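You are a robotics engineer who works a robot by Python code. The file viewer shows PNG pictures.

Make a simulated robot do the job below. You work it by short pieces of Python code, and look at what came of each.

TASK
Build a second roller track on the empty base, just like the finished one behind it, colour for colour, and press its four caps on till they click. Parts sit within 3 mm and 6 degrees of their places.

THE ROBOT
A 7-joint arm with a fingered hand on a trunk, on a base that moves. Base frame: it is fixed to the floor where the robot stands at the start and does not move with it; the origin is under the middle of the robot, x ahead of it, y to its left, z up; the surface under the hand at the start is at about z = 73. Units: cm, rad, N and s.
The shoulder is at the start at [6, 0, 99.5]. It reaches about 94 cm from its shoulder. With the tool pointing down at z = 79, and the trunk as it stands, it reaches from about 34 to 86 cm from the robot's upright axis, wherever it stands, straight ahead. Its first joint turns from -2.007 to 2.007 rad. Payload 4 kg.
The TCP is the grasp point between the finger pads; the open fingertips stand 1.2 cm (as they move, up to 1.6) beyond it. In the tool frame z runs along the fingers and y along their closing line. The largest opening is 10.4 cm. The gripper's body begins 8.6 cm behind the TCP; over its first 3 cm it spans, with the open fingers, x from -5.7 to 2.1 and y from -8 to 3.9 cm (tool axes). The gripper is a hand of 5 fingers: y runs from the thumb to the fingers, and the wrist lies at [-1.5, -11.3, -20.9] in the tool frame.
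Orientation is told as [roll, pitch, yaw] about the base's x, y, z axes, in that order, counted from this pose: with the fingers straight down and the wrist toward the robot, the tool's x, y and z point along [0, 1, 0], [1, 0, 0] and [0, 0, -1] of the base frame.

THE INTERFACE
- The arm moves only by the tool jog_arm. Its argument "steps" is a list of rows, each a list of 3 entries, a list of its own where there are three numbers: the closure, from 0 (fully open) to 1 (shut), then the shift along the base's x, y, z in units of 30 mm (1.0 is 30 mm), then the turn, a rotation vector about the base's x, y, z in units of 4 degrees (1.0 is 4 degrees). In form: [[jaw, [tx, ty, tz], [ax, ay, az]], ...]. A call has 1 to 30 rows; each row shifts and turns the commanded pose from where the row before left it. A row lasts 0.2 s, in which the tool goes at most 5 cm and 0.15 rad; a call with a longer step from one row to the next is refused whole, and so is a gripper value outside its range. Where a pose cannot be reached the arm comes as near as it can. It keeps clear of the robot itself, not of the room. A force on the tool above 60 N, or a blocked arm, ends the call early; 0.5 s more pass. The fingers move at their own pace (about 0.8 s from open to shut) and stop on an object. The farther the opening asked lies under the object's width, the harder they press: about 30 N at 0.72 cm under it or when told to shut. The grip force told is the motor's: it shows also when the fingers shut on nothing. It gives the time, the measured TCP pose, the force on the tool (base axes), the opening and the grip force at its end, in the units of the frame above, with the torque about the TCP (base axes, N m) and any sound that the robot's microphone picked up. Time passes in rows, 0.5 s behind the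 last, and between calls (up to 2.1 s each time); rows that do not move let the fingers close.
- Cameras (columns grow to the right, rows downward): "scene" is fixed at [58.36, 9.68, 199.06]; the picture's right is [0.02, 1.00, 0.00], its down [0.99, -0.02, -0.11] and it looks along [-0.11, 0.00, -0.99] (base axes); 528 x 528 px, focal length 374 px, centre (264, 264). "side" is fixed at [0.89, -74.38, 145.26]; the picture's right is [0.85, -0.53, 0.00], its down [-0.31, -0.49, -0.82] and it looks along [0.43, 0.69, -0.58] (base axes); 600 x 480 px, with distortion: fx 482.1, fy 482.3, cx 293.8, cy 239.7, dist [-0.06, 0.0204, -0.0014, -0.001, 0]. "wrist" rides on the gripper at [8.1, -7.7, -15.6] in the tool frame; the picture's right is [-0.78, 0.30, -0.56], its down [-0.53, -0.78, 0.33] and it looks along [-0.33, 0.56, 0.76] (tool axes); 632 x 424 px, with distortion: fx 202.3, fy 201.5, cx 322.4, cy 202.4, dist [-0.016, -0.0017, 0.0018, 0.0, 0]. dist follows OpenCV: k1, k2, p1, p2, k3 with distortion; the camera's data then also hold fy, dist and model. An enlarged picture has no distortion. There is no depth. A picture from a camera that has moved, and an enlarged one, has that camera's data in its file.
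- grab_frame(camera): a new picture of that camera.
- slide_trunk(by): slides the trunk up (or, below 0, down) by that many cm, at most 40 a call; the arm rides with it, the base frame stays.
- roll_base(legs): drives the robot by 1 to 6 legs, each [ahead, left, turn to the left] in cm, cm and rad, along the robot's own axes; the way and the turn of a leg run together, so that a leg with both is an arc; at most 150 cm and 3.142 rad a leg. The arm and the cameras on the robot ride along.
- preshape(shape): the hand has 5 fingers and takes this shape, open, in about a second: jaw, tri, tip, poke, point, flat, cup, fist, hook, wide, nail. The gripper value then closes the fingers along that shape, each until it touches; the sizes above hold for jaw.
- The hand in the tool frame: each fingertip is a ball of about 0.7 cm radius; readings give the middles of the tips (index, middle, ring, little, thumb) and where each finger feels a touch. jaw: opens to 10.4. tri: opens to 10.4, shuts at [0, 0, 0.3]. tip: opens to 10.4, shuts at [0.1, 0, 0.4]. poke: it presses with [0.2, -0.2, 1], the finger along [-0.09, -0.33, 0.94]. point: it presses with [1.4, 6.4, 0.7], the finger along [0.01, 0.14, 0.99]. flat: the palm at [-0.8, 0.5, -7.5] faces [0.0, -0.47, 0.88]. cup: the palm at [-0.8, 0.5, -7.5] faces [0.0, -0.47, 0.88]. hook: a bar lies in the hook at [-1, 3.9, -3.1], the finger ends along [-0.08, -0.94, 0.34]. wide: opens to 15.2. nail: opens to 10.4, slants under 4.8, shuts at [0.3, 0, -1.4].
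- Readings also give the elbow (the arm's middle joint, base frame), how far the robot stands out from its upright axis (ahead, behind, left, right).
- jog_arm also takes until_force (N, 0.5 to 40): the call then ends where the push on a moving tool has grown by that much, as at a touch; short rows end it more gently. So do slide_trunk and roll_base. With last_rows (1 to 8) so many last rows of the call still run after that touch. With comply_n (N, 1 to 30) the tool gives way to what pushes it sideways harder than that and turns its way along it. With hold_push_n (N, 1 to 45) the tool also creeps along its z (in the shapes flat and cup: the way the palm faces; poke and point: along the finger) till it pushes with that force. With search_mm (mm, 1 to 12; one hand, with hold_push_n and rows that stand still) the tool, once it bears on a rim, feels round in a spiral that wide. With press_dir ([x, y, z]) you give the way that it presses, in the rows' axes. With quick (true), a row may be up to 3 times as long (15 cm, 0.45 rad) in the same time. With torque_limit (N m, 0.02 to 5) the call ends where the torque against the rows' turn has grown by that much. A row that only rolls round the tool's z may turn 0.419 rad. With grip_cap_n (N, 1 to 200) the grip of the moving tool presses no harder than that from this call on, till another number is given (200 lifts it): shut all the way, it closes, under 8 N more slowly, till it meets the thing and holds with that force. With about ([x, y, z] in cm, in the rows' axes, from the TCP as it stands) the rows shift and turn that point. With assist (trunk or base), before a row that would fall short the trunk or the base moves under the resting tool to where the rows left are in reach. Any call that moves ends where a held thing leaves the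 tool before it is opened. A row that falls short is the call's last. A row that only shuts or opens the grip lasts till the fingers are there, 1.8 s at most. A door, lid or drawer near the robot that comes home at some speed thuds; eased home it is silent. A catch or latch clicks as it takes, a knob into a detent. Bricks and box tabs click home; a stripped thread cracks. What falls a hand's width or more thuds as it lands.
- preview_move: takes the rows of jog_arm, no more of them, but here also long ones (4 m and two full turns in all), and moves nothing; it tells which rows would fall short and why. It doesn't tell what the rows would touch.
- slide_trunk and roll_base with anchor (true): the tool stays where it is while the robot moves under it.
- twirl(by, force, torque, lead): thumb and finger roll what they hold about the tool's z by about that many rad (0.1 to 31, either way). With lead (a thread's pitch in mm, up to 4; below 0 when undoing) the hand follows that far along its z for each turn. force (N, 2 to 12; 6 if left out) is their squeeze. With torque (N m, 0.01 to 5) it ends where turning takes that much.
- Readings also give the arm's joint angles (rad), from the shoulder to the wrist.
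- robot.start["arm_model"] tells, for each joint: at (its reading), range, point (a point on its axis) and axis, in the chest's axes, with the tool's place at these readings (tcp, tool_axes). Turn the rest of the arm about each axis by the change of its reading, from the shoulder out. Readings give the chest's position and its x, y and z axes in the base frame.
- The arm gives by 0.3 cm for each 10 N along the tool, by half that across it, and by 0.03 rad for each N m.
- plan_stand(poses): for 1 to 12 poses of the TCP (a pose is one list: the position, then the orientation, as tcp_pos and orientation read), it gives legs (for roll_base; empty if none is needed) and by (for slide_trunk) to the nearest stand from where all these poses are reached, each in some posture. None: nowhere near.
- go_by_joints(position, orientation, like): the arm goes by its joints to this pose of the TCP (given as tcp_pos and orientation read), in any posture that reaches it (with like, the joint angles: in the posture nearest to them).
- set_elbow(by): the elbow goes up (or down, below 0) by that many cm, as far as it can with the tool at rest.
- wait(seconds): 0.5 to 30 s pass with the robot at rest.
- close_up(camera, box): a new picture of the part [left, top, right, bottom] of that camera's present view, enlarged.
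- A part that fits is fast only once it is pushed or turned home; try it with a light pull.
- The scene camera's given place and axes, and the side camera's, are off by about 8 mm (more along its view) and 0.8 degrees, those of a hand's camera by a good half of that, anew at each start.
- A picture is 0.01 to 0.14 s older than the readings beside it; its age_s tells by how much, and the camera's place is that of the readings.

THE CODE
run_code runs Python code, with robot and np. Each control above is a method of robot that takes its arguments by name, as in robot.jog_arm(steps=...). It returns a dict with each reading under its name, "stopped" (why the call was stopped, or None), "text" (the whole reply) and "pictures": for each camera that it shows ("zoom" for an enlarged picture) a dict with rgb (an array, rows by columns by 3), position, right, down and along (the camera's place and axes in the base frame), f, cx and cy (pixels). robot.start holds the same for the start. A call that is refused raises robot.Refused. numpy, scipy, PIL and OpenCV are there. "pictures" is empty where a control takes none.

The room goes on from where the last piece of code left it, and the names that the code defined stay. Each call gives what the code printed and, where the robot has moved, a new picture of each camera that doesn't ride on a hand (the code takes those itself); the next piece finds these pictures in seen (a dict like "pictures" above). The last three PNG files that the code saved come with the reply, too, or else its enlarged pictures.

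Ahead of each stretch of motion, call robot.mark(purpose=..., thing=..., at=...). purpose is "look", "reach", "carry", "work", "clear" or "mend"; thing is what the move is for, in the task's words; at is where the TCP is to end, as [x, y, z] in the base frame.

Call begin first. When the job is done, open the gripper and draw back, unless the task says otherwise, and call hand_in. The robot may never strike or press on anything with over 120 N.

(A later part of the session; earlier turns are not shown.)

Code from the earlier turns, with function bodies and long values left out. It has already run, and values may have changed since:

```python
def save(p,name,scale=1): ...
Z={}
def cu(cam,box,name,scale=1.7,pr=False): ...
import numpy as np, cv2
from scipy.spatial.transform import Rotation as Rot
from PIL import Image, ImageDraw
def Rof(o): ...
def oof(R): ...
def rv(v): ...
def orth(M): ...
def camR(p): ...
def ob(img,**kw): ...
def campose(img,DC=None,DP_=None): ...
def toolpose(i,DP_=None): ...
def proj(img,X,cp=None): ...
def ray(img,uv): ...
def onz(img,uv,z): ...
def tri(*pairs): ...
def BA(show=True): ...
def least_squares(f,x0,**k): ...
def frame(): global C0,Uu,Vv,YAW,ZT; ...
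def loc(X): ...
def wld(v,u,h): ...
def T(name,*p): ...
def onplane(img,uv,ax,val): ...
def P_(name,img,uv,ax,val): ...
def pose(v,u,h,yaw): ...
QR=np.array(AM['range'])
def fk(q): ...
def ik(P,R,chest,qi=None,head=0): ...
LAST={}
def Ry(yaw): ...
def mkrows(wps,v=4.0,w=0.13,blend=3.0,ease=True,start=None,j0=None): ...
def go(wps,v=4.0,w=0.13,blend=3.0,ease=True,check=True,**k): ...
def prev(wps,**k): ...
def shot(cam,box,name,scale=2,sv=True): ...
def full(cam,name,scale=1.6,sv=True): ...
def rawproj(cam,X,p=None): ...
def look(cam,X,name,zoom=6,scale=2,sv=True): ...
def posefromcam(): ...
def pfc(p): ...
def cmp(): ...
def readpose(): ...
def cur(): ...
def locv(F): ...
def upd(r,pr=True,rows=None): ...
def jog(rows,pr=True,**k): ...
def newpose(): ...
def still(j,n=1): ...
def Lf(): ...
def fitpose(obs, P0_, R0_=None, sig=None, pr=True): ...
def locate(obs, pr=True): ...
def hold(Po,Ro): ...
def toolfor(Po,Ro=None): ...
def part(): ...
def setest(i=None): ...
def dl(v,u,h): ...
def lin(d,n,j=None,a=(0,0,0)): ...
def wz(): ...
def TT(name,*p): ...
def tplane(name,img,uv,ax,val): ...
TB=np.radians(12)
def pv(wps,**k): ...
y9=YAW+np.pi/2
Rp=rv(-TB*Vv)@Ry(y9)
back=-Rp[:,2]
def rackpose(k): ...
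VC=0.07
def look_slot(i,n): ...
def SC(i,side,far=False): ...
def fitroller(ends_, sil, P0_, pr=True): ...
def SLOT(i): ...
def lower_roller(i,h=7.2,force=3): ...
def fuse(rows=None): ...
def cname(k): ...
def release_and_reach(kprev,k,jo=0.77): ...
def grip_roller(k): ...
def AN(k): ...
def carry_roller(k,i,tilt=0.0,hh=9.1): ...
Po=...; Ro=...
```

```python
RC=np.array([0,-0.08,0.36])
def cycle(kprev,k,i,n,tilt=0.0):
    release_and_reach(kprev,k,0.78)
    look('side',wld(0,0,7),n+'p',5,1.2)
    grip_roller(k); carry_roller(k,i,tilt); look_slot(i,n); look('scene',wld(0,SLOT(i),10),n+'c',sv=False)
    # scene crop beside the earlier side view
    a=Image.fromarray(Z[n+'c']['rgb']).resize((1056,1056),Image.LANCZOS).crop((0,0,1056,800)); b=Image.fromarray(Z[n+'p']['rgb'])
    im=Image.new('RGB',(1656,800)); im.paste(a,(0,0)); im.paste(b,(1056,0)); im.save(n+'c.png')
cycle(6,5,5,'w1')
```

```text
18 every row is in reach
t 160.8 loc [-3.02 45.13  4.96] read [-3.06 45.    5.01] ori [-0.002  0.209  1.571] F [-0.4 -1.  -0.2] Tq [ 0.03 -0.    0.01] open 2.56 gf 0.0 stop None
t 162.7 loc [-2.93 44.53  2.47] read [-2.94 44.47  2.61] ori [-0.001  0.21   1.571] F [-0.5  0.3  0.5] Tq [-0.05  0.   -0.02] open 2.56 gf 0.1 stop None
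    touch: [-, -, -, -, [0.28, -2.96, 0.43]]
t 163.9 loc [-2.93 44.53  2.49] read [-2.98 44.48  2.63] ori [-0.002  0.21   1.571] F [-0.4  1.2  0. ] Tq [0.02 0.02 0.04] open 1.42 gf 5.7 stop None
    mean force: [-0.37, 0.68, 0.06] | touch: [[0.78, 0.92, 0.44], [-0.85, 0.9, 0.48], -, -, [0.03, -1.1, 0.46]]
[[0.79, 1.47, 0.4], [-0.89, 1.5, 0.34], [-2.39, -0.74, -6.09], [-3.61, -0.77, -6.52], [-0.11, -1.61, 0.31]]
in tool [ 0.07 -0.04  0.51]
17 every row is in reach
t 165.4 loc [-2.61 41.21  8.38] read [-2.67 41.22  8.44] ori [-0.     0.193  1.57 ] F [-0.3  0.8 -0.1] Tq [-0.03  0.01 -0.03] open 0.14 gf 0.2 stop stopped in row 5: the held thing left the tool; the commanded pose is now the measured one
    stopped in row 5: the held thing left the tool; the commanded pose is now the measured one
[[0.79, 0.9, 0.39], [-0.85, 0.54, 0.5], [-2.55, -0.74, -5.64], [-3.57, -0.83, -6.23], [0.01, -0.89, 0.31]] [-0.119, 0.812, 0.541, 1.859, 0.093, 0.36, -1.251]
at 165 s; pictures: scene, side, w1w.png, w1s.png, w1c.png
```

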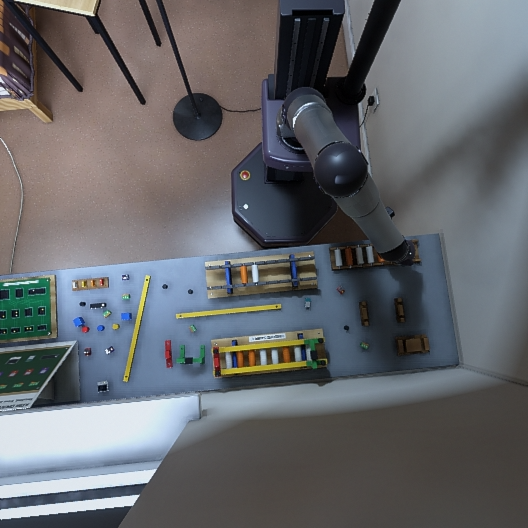

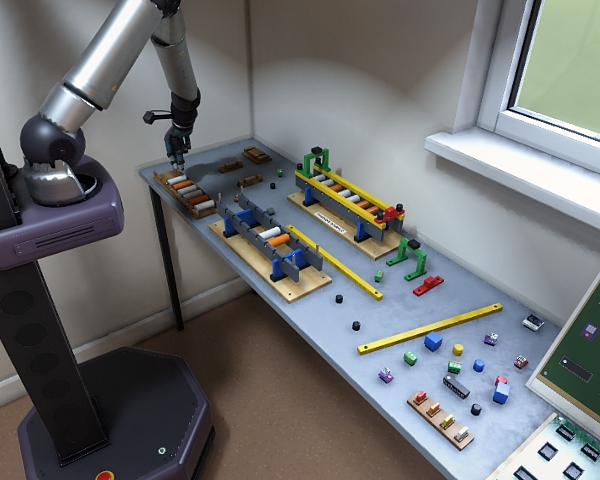

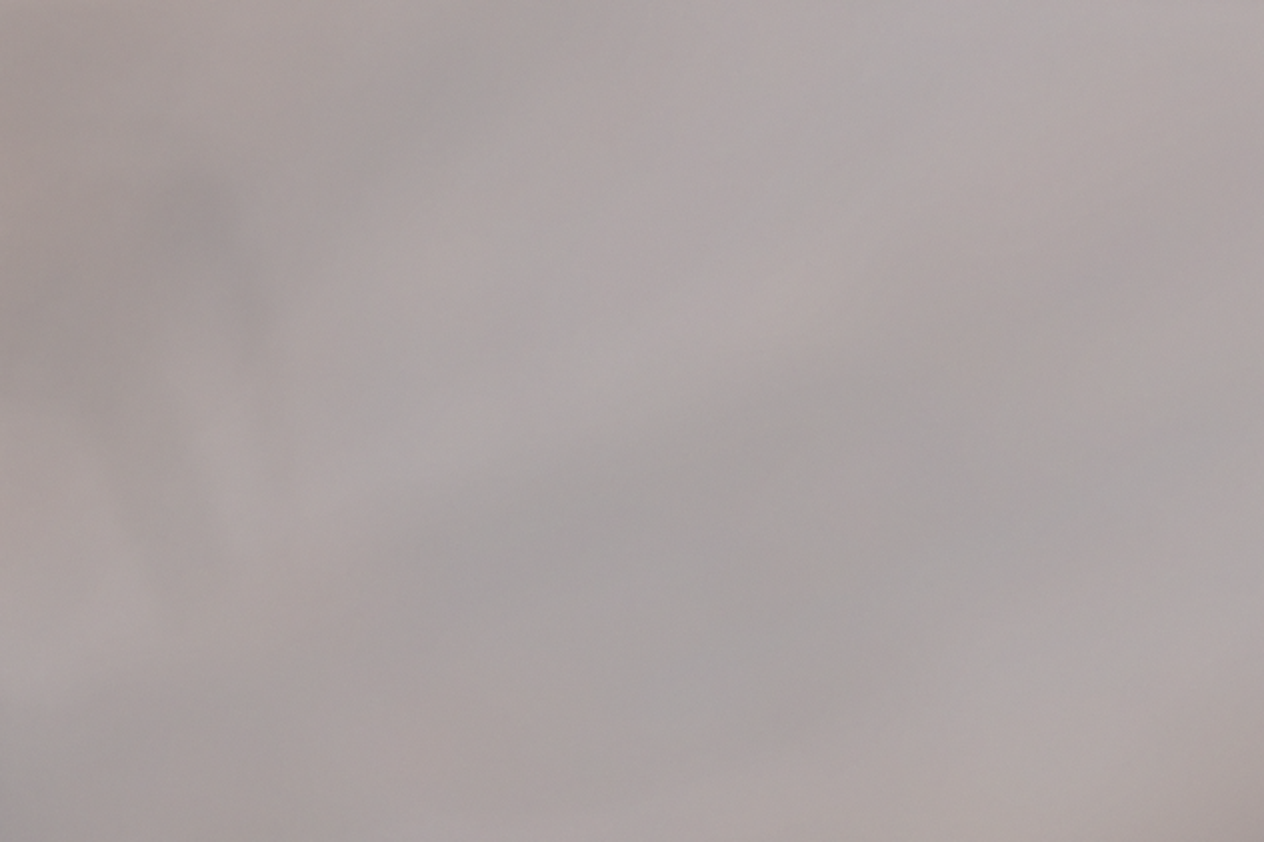

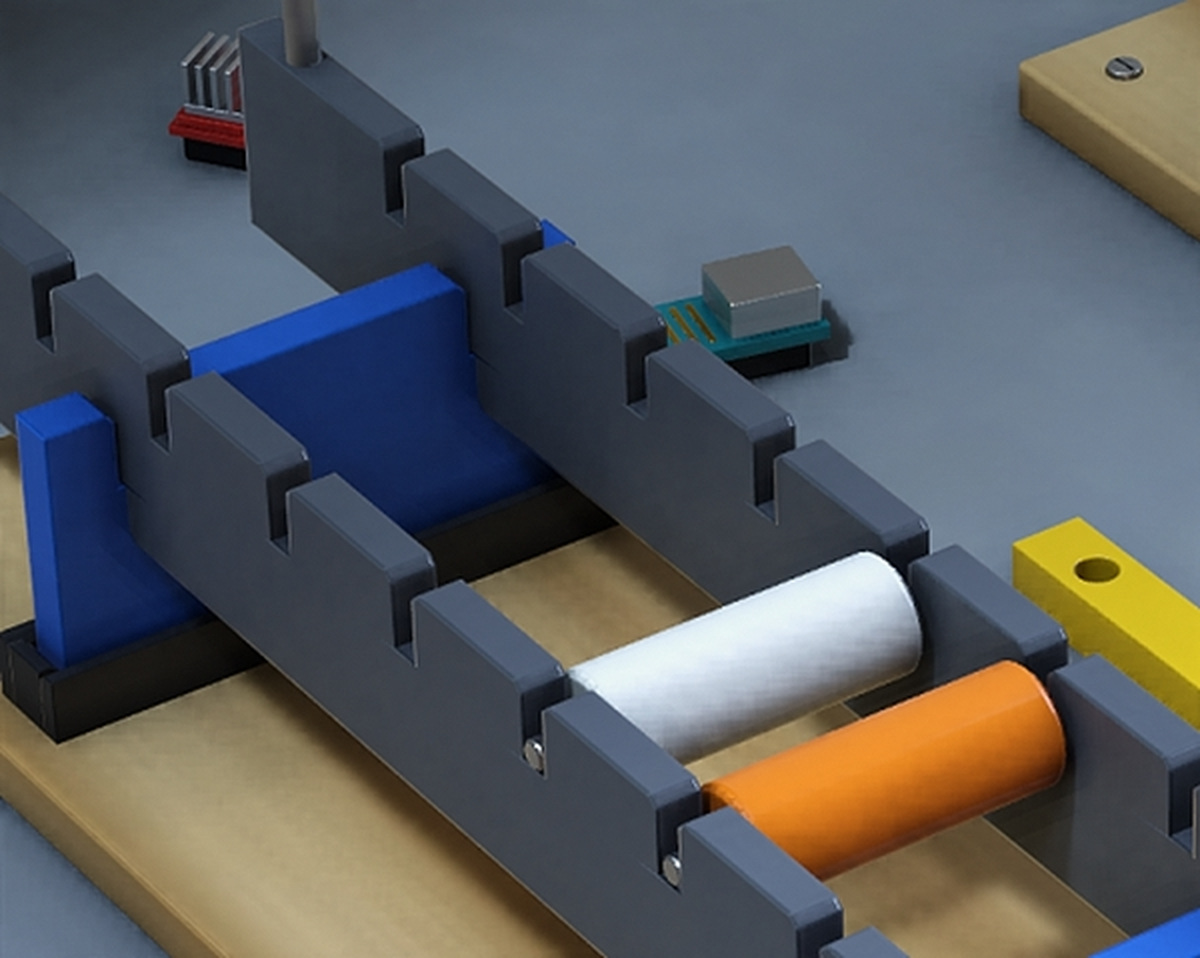

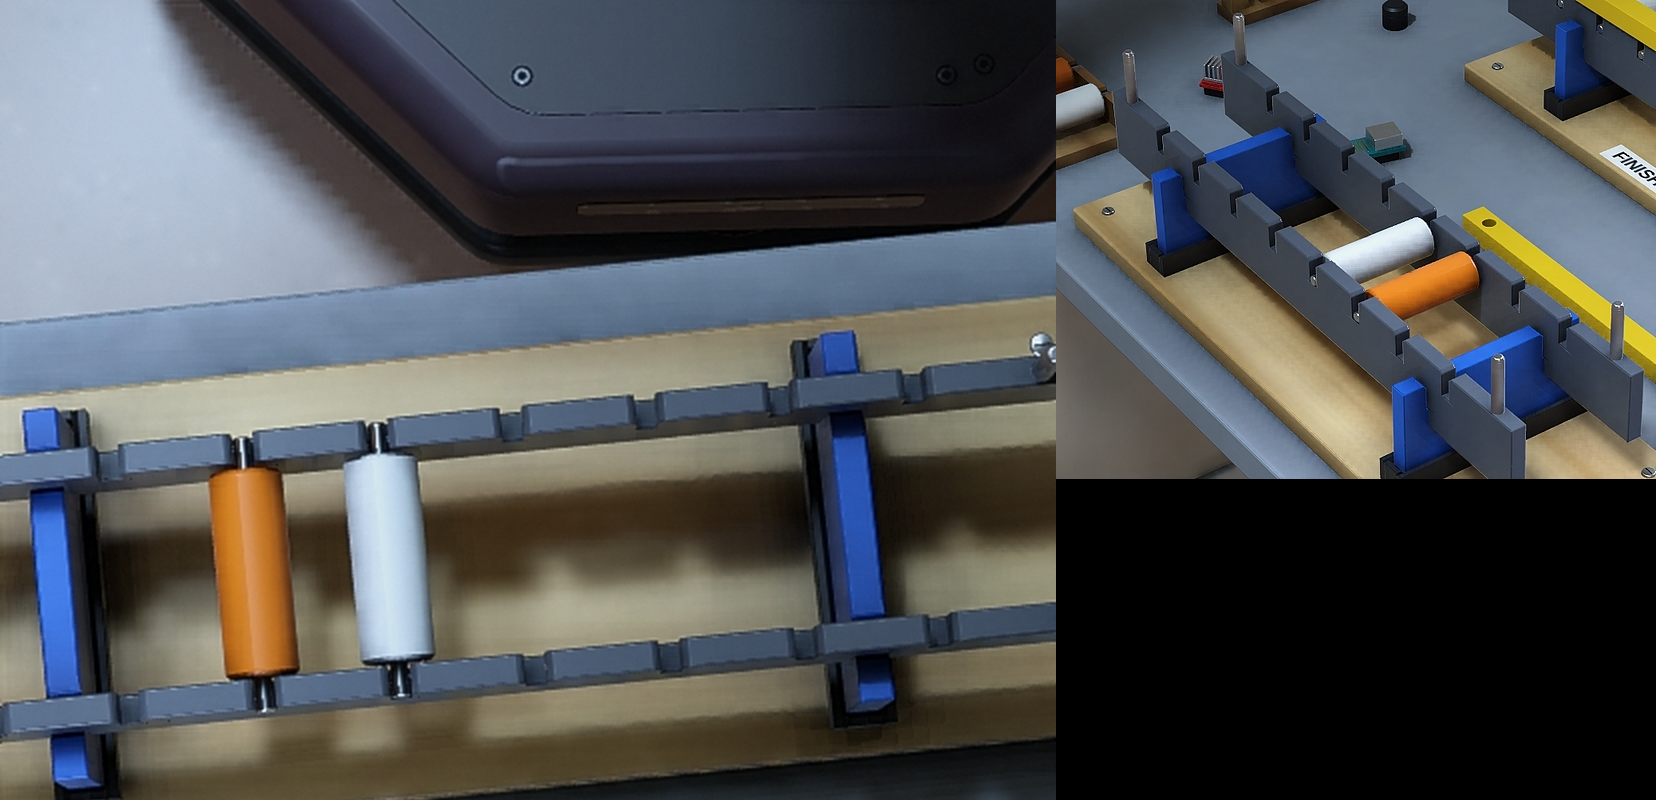

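```python
import inspect
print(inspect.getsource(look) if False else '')
i1=look('scene',wld(-3,40,2),'a1',zoom=4,scale=2)
i2=look('side',wld(-3,40,2),'a2',zoom=5,scale=2)
i3=full('wrist','a3') if False else None
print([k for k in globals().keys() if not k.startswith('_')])
```

```text
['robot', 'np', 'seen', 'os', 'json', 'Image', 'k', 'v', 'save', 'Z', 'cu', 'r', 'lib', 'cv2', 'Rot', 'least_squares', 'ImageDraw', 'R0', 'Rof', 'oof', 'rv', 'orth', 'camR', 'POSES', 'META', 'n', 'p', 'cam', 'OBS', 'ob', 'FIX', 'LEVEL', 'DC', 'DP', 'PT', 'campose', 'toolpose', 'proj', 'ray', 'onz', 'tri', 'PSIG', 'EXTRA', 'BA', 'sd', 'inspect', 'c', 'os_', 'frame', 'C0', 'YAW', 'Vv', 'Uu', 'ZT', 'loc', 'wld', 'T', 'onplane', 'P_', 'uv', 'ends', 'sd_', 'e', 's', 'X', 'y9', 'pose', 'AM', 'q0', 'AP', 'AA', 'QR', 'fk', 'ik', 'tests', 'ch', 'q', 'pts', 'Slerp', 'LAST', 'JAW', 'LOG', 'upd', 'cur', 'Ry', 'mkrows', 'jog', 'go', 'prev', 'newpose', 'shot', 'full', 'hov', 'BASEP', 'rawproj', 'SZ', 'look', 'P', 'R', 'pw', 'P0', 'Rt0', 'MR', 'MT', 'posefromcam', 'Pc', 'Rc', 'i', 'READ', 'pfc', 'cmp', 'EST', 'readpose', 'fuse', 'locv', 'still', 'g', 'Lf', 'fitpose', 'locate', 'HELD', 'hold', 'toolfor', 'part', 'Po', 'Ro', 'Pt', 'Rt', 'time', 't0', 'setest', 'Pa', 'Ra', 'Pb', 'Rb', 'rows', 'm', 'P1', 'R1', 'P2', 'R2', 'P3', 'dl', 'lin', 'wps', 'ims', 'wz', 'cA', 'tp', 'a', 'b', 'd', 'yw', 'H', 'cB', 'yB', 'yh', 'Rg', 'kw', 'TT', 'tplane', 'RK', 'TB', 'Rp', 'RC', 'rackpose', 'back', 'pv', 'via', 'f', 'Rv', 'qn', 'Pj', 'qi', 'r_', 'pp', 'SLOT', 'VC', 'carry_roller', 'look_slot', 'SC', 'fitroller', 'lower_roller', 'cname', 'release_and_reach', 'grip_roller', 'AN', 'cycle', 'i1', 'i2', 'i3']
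at 165 s; pictures: a1.png, a2.png
```

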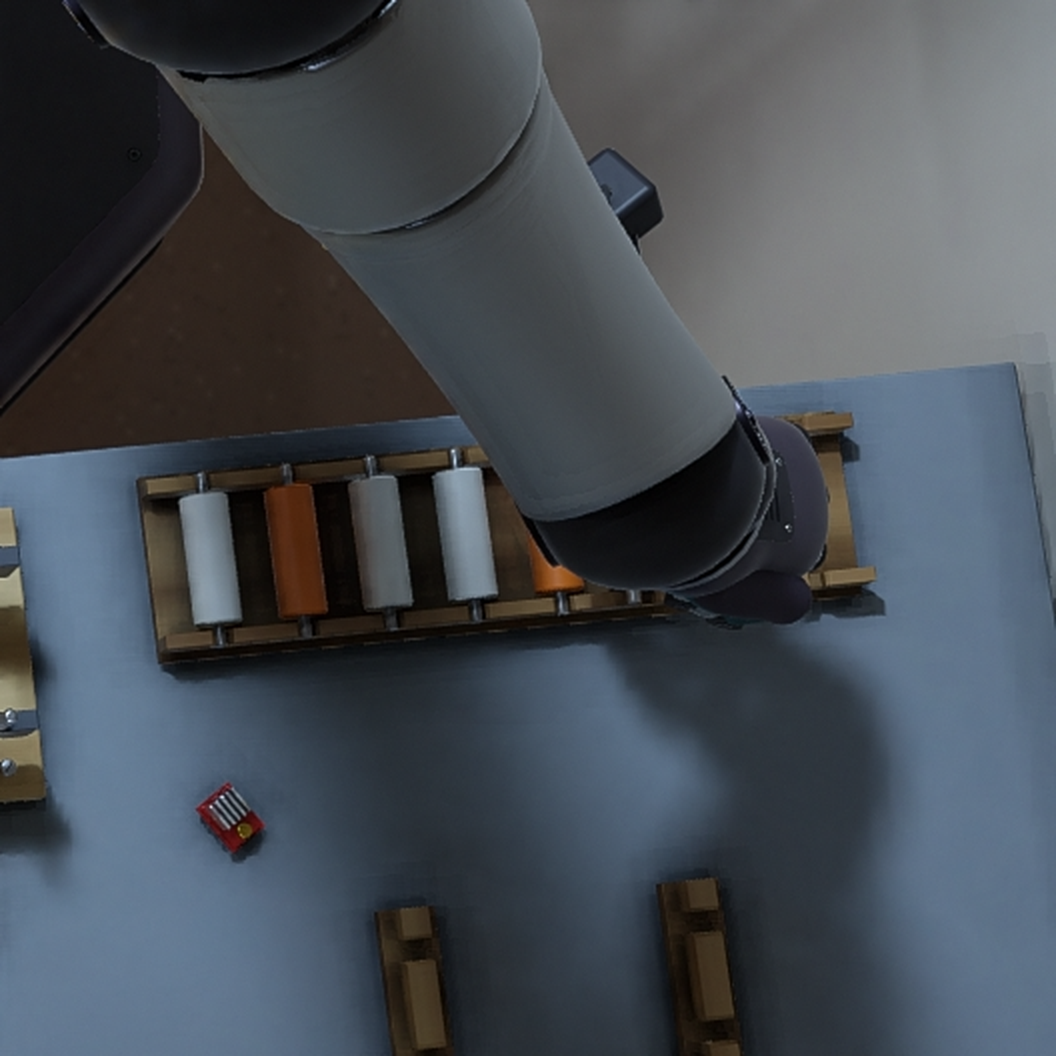

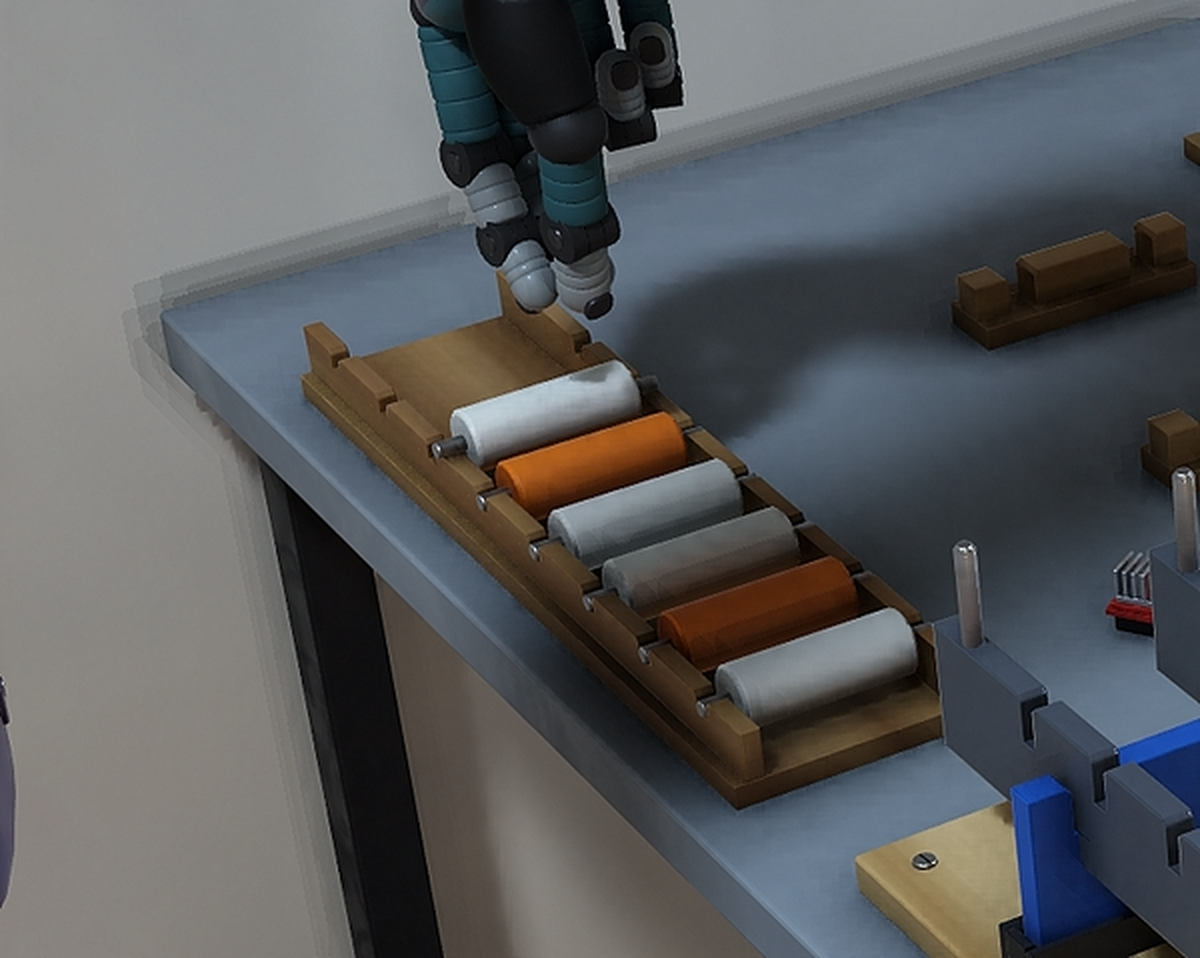

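```python
i1=look('side',wld(-3,43,2.5),'a1',zoom=10,scale=2)
i2=look('scene',wld(-1,43,2.5),'a2',zoom=10,scale=2)
i3=look('wrist',wld(-3,43,2.5),'a3',zoom=3,scale=2)
print(i1,i2,i3)
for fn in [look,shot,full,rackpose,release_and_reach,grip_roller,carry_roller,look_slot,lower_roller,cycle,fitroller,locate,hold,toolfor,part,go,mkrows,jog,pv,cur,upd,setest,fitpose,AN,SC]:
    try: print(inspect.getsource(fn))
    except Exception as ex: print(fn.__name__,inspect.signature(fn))
```

```text
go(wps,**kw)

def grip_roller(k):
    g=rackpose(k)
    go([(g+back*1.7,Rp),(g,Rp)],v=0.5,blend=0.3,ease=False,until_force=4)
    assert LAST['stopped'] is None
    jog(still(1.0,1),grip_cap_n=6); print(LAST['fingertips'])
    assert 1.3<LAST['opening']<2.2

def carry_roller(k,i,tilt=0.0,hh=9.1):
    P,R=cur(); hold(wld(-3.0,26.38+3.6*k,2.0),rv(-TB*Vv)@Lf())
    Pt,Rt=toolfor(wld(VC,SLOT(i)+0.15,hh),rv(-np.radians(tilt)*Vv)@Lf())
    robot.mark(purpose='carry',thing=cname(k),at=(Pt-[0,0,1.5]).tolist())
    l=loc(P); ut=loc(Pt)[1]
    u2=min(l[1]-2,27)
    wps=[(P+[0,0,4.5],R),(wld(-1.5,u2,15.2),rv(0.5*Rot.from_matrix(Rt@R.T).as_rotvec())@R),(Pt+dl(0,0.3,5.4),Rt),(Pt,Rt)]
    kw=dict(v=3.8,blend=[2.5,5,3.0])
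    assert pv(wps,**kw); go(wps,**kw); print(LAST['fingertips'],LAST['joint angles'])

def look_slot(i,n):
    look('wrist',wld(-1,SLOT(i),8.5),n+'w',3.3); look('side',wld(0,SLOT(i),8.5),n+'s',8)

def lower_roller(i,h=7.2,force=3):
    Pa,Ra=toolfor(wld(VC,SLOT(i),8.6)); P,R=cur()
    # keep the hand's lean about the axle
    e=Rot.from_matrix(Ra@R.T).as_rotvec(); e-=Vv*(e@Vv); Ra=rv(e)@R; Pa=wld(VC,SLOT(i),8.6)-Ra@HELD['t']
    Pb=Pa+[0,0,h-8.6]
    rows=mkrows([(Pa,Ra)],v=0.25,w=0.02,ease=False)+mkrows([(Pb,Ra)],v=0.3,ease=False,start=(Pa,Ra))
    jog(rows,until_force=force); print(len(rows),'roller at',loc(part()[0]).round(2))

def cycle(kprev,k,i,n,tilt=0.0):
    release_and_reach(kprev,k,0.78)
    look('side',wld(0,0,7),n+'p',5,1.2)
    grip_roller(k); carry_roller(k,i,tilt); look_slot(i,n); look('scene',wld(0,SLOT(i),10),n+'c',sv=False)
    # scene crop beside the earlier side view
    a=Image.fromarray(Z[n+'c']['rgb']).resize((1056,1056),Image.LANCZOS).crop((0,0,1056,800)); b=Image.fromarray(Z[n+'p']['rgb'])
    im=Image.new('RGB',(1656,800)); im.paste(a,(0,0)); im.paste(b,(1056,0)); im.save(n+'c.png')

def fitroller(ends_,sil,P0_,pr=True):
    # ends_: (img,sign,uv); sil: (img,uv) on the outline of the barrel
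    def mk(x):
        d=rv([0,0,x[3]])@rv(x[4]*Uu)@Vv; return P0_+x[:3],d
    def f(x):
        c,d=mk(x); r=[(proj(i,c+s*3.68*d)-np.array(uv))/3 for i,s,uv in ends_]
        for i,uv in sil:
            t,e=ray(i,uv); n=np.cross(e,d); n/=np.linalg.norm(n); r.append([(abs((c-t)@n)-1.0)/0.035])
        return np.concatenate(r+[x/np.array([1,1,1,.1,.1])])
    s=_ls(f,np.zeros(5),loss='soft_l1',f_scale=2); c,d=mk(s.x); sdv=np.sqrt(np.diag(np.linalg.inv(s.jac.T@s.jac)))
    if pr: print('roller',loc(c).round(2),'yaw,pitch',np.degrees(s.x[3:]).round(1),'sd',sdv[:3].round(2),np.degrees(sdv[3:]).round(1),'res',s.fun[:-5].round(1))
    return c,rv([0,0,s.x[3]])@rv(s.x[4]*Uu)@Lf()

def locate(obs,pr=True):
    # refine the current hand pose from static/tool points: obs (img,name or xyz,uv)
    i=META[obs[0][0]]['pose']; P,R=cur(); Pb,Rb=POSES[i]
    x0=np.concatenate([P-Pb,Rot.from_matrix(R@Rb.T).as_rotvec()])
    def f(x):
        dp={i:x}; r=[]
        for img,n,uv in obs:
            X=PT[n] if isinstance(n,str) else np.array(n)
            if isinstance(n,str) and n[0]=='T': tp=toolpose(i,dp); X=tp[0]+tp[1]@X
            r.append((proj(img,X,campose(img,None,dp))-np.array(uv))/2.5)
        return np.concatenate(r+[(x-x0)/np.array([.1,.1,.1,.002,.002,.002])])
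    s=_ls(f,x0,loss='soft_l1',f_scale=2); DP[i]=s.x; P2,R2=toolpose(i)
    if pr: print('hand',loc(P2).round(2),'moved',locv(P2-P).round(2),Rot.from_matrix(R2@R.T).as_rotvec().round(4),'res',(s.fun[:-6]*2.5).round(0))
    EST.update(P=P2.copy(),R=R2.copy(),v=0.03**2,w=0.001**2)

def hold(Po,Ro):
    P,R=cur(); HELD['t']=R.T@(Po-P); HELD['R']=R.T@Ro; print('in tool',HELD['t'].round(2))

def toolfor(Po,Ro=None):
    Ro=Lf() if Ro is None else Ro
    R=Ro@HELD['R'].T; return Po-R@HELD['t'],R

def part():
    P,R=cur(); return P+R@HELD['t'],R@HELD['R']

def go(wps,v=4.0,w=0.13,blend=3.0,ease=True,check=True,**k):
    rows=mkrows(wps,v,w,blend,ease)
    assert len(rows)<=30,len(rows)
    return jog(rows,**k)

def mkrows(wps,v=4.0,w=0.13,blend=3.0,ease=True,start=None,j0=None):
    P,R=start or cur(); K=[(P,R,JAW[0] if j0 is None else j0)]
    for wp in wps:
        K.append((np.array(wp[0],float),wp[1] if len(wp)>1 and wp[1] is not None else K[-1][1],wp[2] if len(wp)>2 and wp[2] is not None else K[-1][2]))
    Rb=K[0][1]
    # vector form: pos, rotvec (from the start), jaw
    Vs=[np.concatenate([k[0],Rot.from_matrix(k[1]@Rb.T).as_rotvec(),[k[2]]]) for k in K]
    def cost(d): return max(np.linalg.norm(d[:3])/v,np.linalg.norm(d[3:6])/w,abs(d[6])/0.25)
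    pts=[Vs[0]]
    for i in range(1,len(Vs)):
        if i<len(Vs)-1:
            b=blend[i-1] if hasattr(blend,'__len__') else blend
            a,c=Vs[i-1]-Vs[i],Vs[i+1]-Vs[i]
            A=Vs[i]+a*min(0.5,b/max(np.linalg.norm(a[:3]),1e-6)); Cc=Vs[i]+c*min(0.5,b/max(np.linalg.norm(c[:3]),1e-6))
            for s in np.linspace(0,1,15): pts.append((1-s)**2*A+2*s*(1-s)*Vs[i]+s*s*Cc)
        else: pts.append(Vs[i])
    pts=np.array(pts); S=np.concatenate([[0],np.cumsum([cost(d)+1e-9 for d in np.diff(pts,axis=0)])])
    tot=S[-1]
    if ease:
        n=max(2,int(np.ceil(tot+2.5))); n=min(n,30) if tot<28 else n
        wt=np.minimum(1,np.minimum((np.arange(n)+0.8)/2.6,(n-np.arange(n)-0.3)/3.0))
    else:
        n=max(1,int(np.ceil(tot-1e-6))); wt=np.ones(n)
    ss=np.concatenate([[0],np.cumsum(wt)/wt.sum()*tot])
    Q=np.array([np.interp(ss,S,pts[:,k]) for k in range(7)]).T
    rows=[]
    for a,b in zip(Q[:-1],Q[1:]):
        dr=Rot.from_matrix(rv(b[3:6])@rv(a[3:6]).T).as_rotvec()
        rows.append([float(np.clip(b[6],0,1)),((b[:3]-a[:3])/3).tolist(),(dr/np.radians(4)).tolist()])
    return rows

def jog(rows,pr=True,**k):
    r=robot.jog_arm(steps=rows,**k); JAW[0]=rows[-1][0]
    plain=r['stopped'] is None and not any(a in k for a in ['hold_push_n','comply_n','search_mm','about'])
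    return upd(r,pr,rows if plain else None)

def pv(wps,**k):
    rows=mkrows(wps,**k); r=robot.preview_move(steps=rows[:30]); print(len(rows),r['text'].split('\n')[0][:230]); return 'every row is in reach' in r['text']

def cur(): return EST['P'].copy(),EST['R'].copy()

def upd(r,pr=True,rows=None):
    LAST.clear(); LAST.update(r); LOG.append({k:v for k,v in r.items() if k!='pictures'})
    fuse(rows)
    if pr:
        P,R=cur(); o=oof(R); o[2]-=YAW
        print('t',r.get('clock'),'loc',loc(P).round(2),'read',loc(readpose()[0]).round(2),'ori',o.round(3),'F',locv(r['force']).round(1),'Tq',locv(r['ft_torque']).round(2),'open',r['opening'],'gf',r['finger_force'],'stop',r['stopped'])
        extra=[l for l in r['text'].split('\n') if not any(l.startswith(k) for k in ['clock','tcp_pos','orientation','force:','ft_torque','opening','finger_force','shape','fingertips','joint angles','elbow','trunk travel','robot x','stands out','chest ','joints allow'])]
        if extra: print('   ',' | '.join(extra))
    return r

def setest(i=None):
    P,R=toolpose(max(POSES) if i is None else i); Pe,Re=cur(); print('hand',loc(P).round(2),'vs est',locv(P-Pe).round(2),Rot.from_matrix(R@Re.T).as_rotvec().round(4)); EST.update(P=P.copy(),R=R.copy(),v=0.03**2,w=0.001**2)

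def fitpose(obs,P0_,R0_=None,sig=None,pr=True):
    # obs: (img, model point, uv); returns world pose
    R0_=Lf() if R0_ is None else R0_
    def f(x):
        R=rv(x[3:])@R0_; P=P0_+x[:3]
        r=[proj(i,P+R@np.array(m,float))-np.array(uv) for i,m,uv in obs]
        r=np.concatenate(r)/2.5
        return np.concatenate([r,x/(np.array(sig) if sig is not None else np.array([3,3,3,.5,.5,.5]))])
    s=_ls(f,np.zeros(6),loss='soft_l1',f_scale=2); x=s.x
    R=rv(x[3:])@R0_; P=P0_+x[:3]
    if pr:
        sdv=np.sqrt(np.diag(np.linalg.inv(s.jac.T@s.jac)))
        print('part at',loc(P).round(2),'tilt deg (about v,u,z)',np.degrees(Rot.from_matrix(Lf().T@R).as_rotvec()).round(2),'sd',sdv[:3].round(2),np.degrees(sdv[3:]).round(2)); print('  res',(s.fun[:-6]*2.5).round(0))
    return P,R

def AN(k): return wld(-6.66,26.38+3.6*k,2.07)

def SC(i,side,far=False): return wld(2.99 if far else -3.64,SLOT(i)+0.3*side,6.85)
at 165 s; pictures: a1.png, a2.png, a3.png
```

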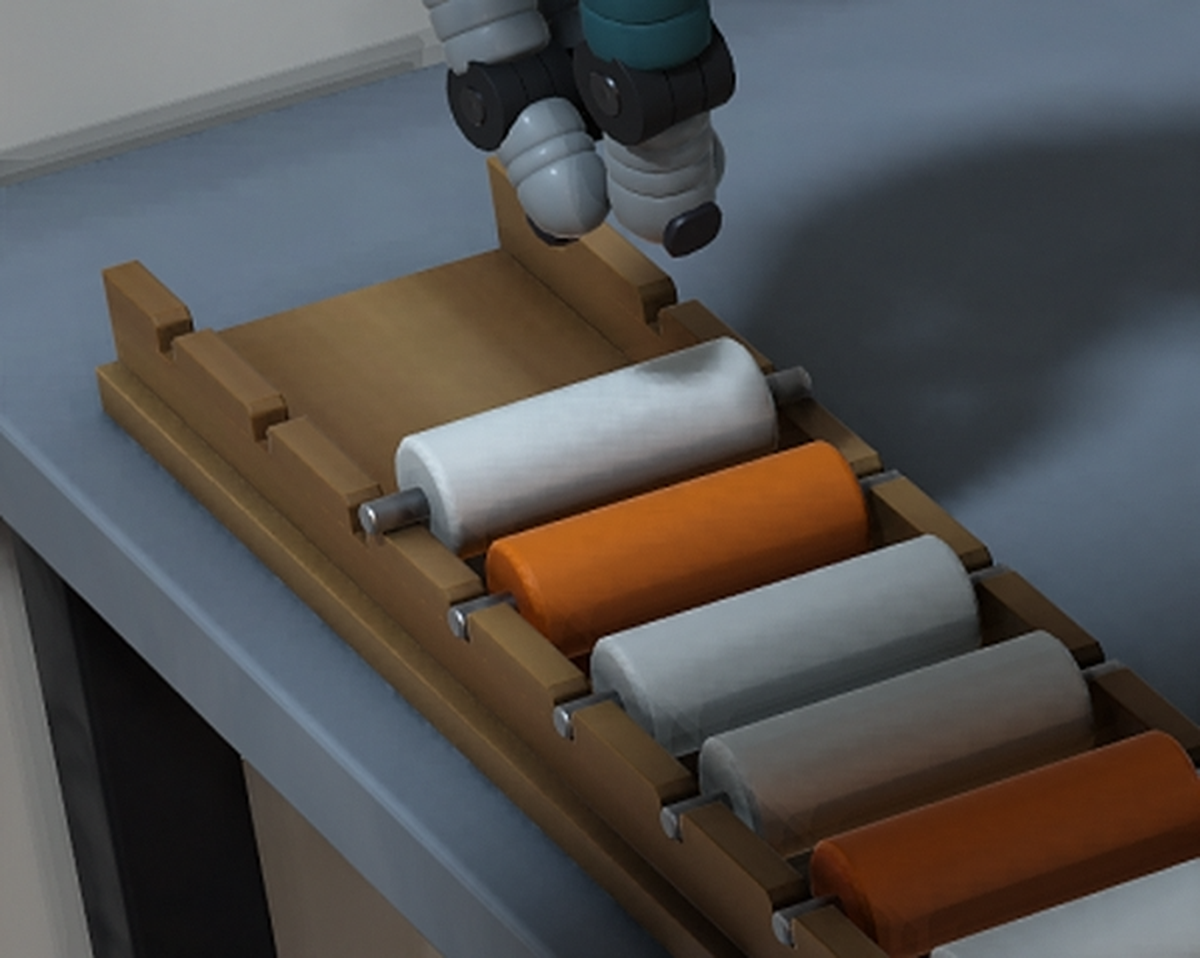

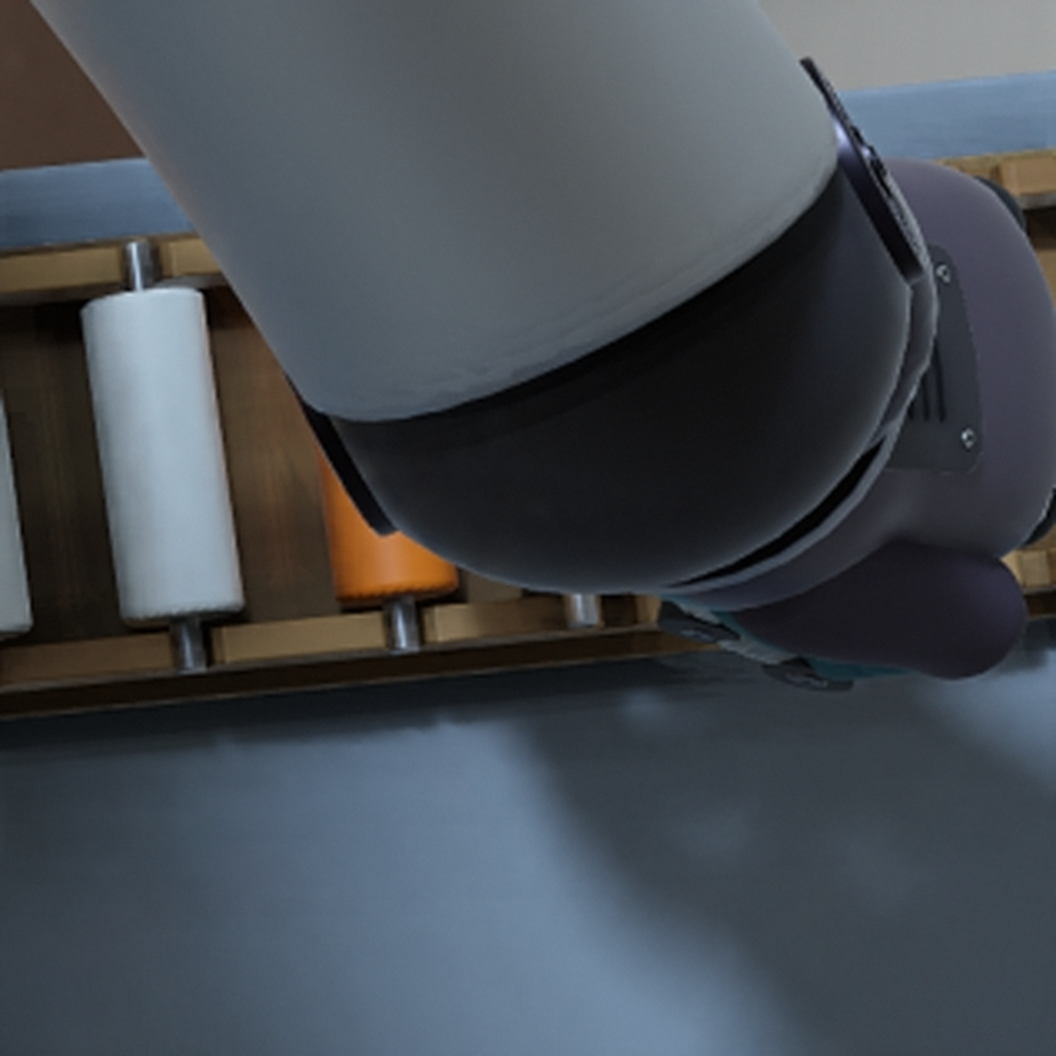

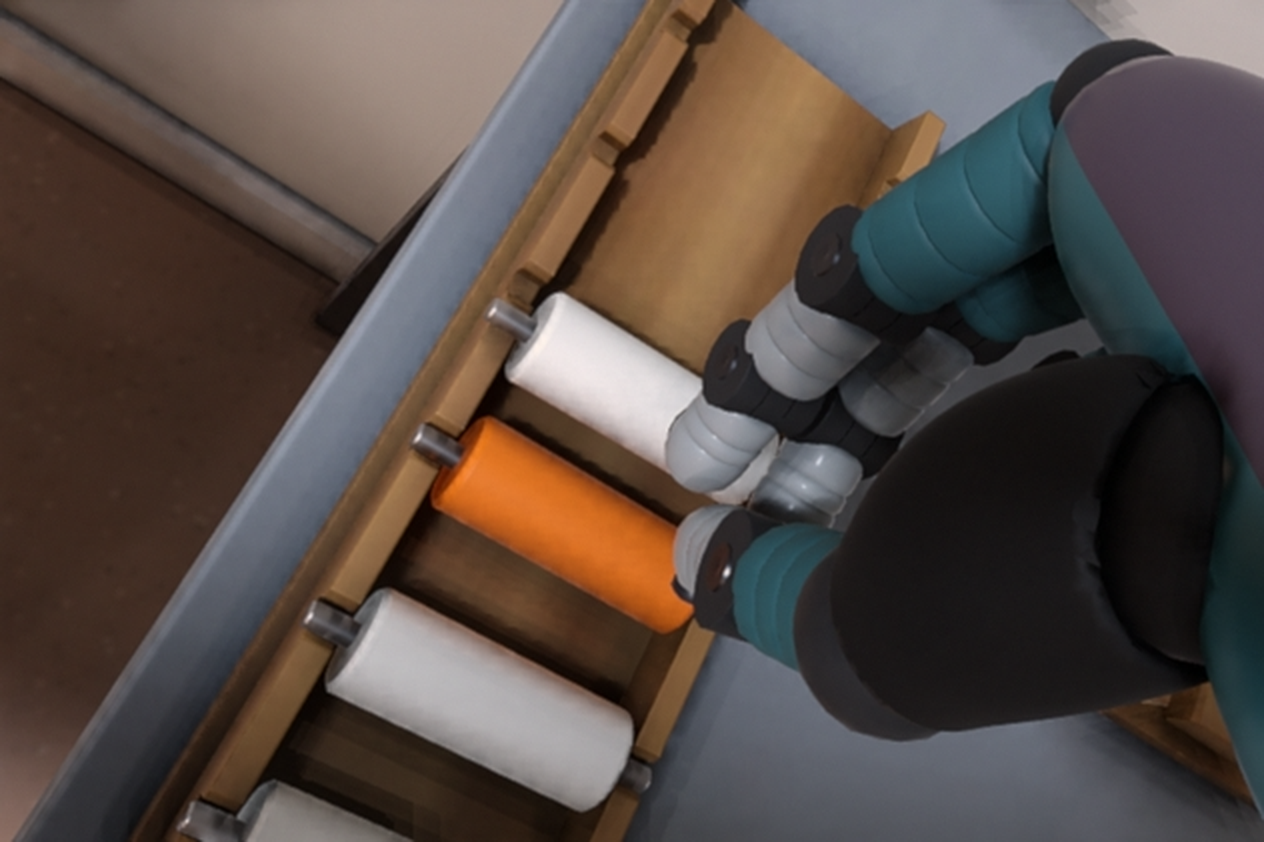

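```python
print(RC,TB,back)
for k in [4,3,2]: print(k,proj('a3',AN(k)).round(0),proj('a1',AN(k)).round(0))
locate([('a3',AN(4),(420,436)),('a3',AN(3),(311,612)),('a3',AN(2),(187,818))])
c,Rr=fitroller([('a1',-1,(366,519)),('a1',1,(804,378)),('a3',-1,(493,312)),('a2',1,(582,625))],[],wld(-3,43.6,2.8))
```

```text
[ 0.   -0.08  0.36] 0.20943951023931956 [-0.01555189  0.20732923  0.9781476 ]
4 [417. 427.] [456. 622.]
3 [312. 601.] [560. 719.]
2 [191. 801.] [668. 820.]
hand [-2.62 41.24  8.29] moved [-0.02  0.03 -0.09] [ 0.0002 -0.0001  0.0002] res [-3.  1. -0.  1.  2. -3.]
roller [-3.1  43.55  2.67] yaw,pitch [ 1.1 -0.2] sd [0.03 0.05 0.05] [0.7 0.7] res [ 0.4 -0.1  0.4  0.1 -0.3 -0.4  0.2 -0.4]
at 165 s; pictures: none, as the robot has not moved
```

```python
print(QR)
R25=rv(-np.radians(25)*Vv)@Ry(y9+0.015); 
print((R25@[0,0,-1]).round(3), (Rp@[0,0,-1]).round(3), np.degrees(Rot.from_matrix(Rp@(rv(-TB*Vv)@Ry(y9)).T).as_rotvec()).round(2))
c5=wld(-3.08,43.55,2.67)
g5=c5-R25@np.array([0,-0.1,0.18]); b25=R25@np.array([0,0,-1.])
print(loc(g5))
wps=[(g5+b25*4.2,R25,0.76),(g5+b25*2.3,R25,0.76)]
kw=dict(v=2.0,w=0.08,blend=1.0)
ok=pv(wps+[(g5,R25)],**kw)
if ok:
    robot.mark(purpose='mend',thing='white roller',at=g5.tolist())
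    go(wps,**kw); print(LAST['fingertips'],LAST['joint angles'])
    look('wrist',wld(-3,41,2.5),'a3',zoom=3,scale=2); look('side',wld(-3,43,3.5),'a1',zoom=10,scale=2)
```

```text
[[-1.95477  1.95477]
 [-0.31416  2.70526]
 [-2.56563  2.56563]
 [ 0.03491  2.6529 ]
 [-2.86234  2.86234]
 [-2.00713  2.00713]
 [-3.00197  3.00197]]
[-0.032  0.421  0.906] [-0.016  0.207  0.978] [0. 0. 0.]
[-3.08149994 43.71669187  2.79087833]
8 every row is in reach
t 167.4 loc [-3.09 44.59  4.87] read [-3.08 44.41  4.95] ori [0.006 0.436 1.587] F [0.  0.1 0.2] Tq [0.02 0.02 0.  ] open 2.26 gf 0.1 stop None
[[0.88, 1.92, 0.4], [-0.91, 2.01, 0.38], [-2.55, -0.74, -5.64], [-3.57, -0.83, -6.23], [0.01, -1.94, 0.26]] [-0.545, 0.876, 0.239, 1.681, -0.014, 0.48, -0.951]
at 167 s; pictures: scene, side, a3.png, a1.png
```

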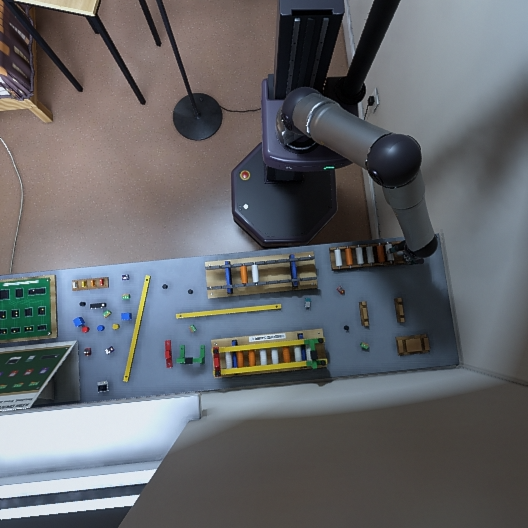

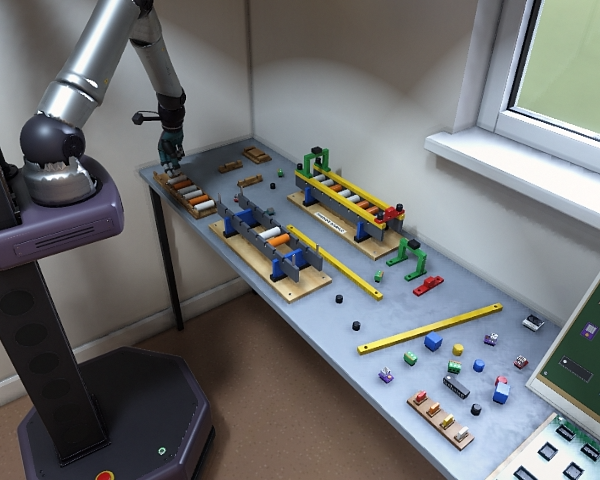

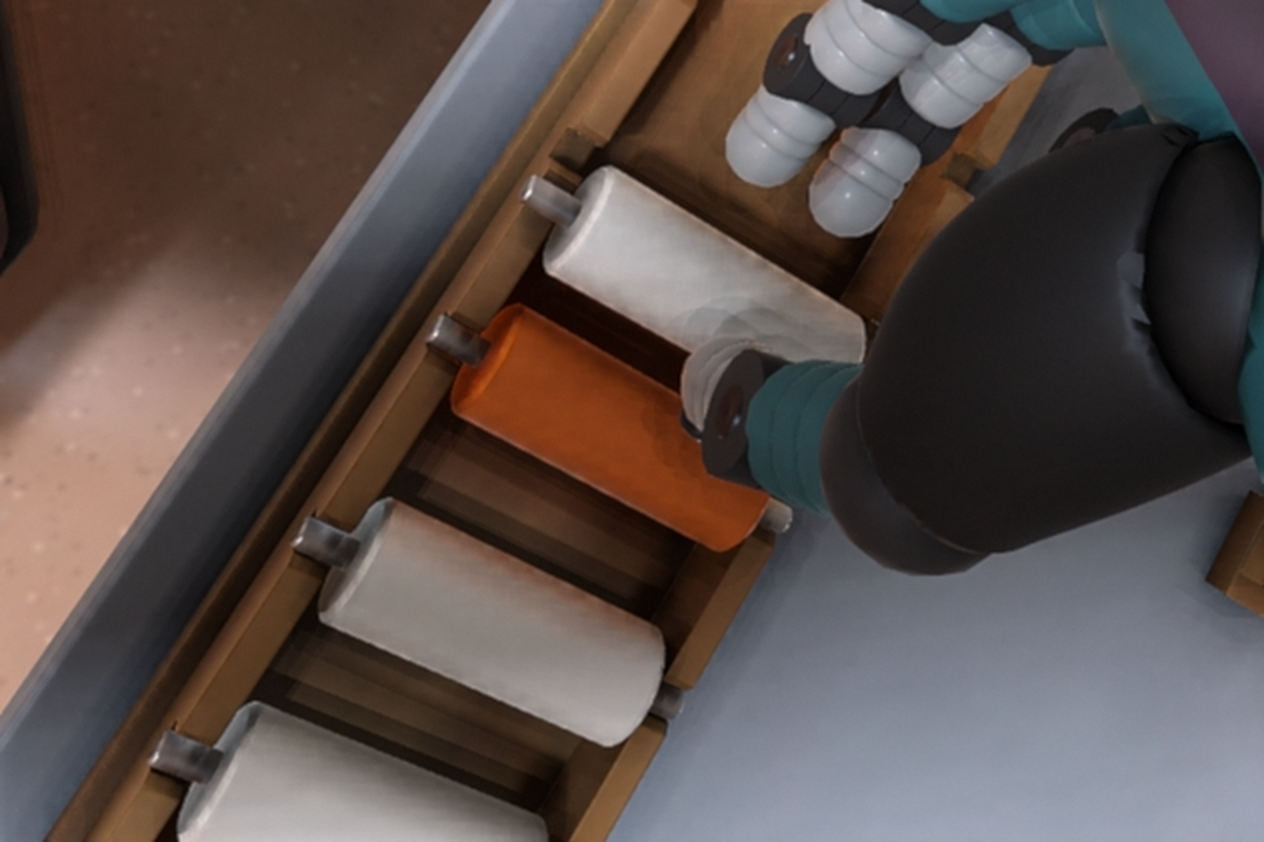

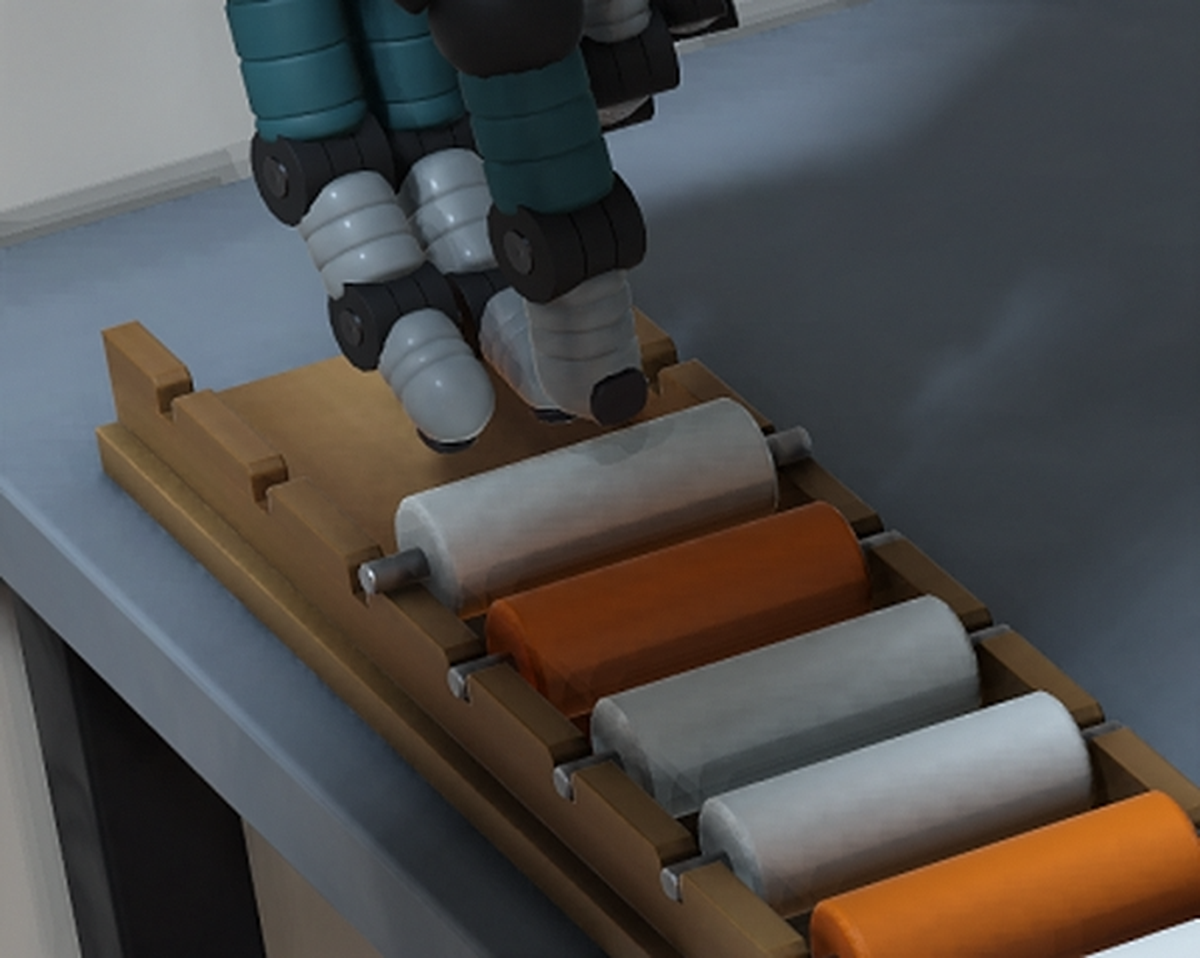

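```python
print('elbow',loc(np.array(LAST['elbow'])).round(1))
locate([('a3',AN(4),(435,331)),('a3',AN(3),(301,533)),('a3',AN(2),(157,750)),('a3',wld(-6.78,43.48,2.68),(529,189))])
go([(g5+b25*1.6,R25),(g5,R25)],v=0.45,blend=0.3,ease=False,until_force=4)
print(LAST['fingertips'])
if LAST['stopped'] is None:
    jog(still(1.0,1),grip_cap_n=6); print(LAST['fingertips'])
look('wrist',wld(-3,41,2.5),'a3',zoom=3,scale=2); look('side',wld(-3,43,3.5),'a1',zoom=10,scale=2)
```

```text
elbow [-14.9  27.1  57.4]
hand [-3.13 44.6   4.77] moved [-0.04  0.   -0.1 ] [ 0.0004 -0.0001  0.0003] res [-1.  0.  0. -0.  1. -1. -1.  1.]
    (off the commanded pose by [0.03 0.08 0.31] [ 0.001 -0.002 -0.001] )
t 168.8 loc [-3.05 43.79  3.1 ] read [-3.1  43.59  3.18] ori [0.005 0.435 1.585] F [-0.5  0.5  2.1] Tq [-0.04 -0.02  0.01] open 2.27 gf 0.1 stop None
    touch: [-, -, -, -, [0.45, -2.4, 1.19]]
[[0.88, 1.92, 0.4], [-0.91, 2.01, 0.38], [-2.55, -0.74, -5.64], [-3.57, -0.83, -6.23], [0.01, -1.94, 0.26]]
t 170.1 loc [-3.09 43.75  3.04] read [-3.17 43.66  3.  ] ori [0.005 0.436 1.585] F [-0.7  0.9  0.9] Tq [-0.   -0.01  0.04] open 1.6 gf 5.7 stop None
    mean force: [-0.22, 1.17, 1.88] | touch: [[0.91, 0.98, 0.44], [-0.93, 1.01, 0.36], -, -, [0.05, -1.06, 0.46]]
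[[0.89, 1.54, 0.36], [-0.89, 1.49, 0.34], [-2.52, -0.76, -6.13], [-3.41, -0.83, -6.75], [-0.01, -1.58, 0.31]]
at 170 s; pictures: scene, side, a3.png, a1.png
```

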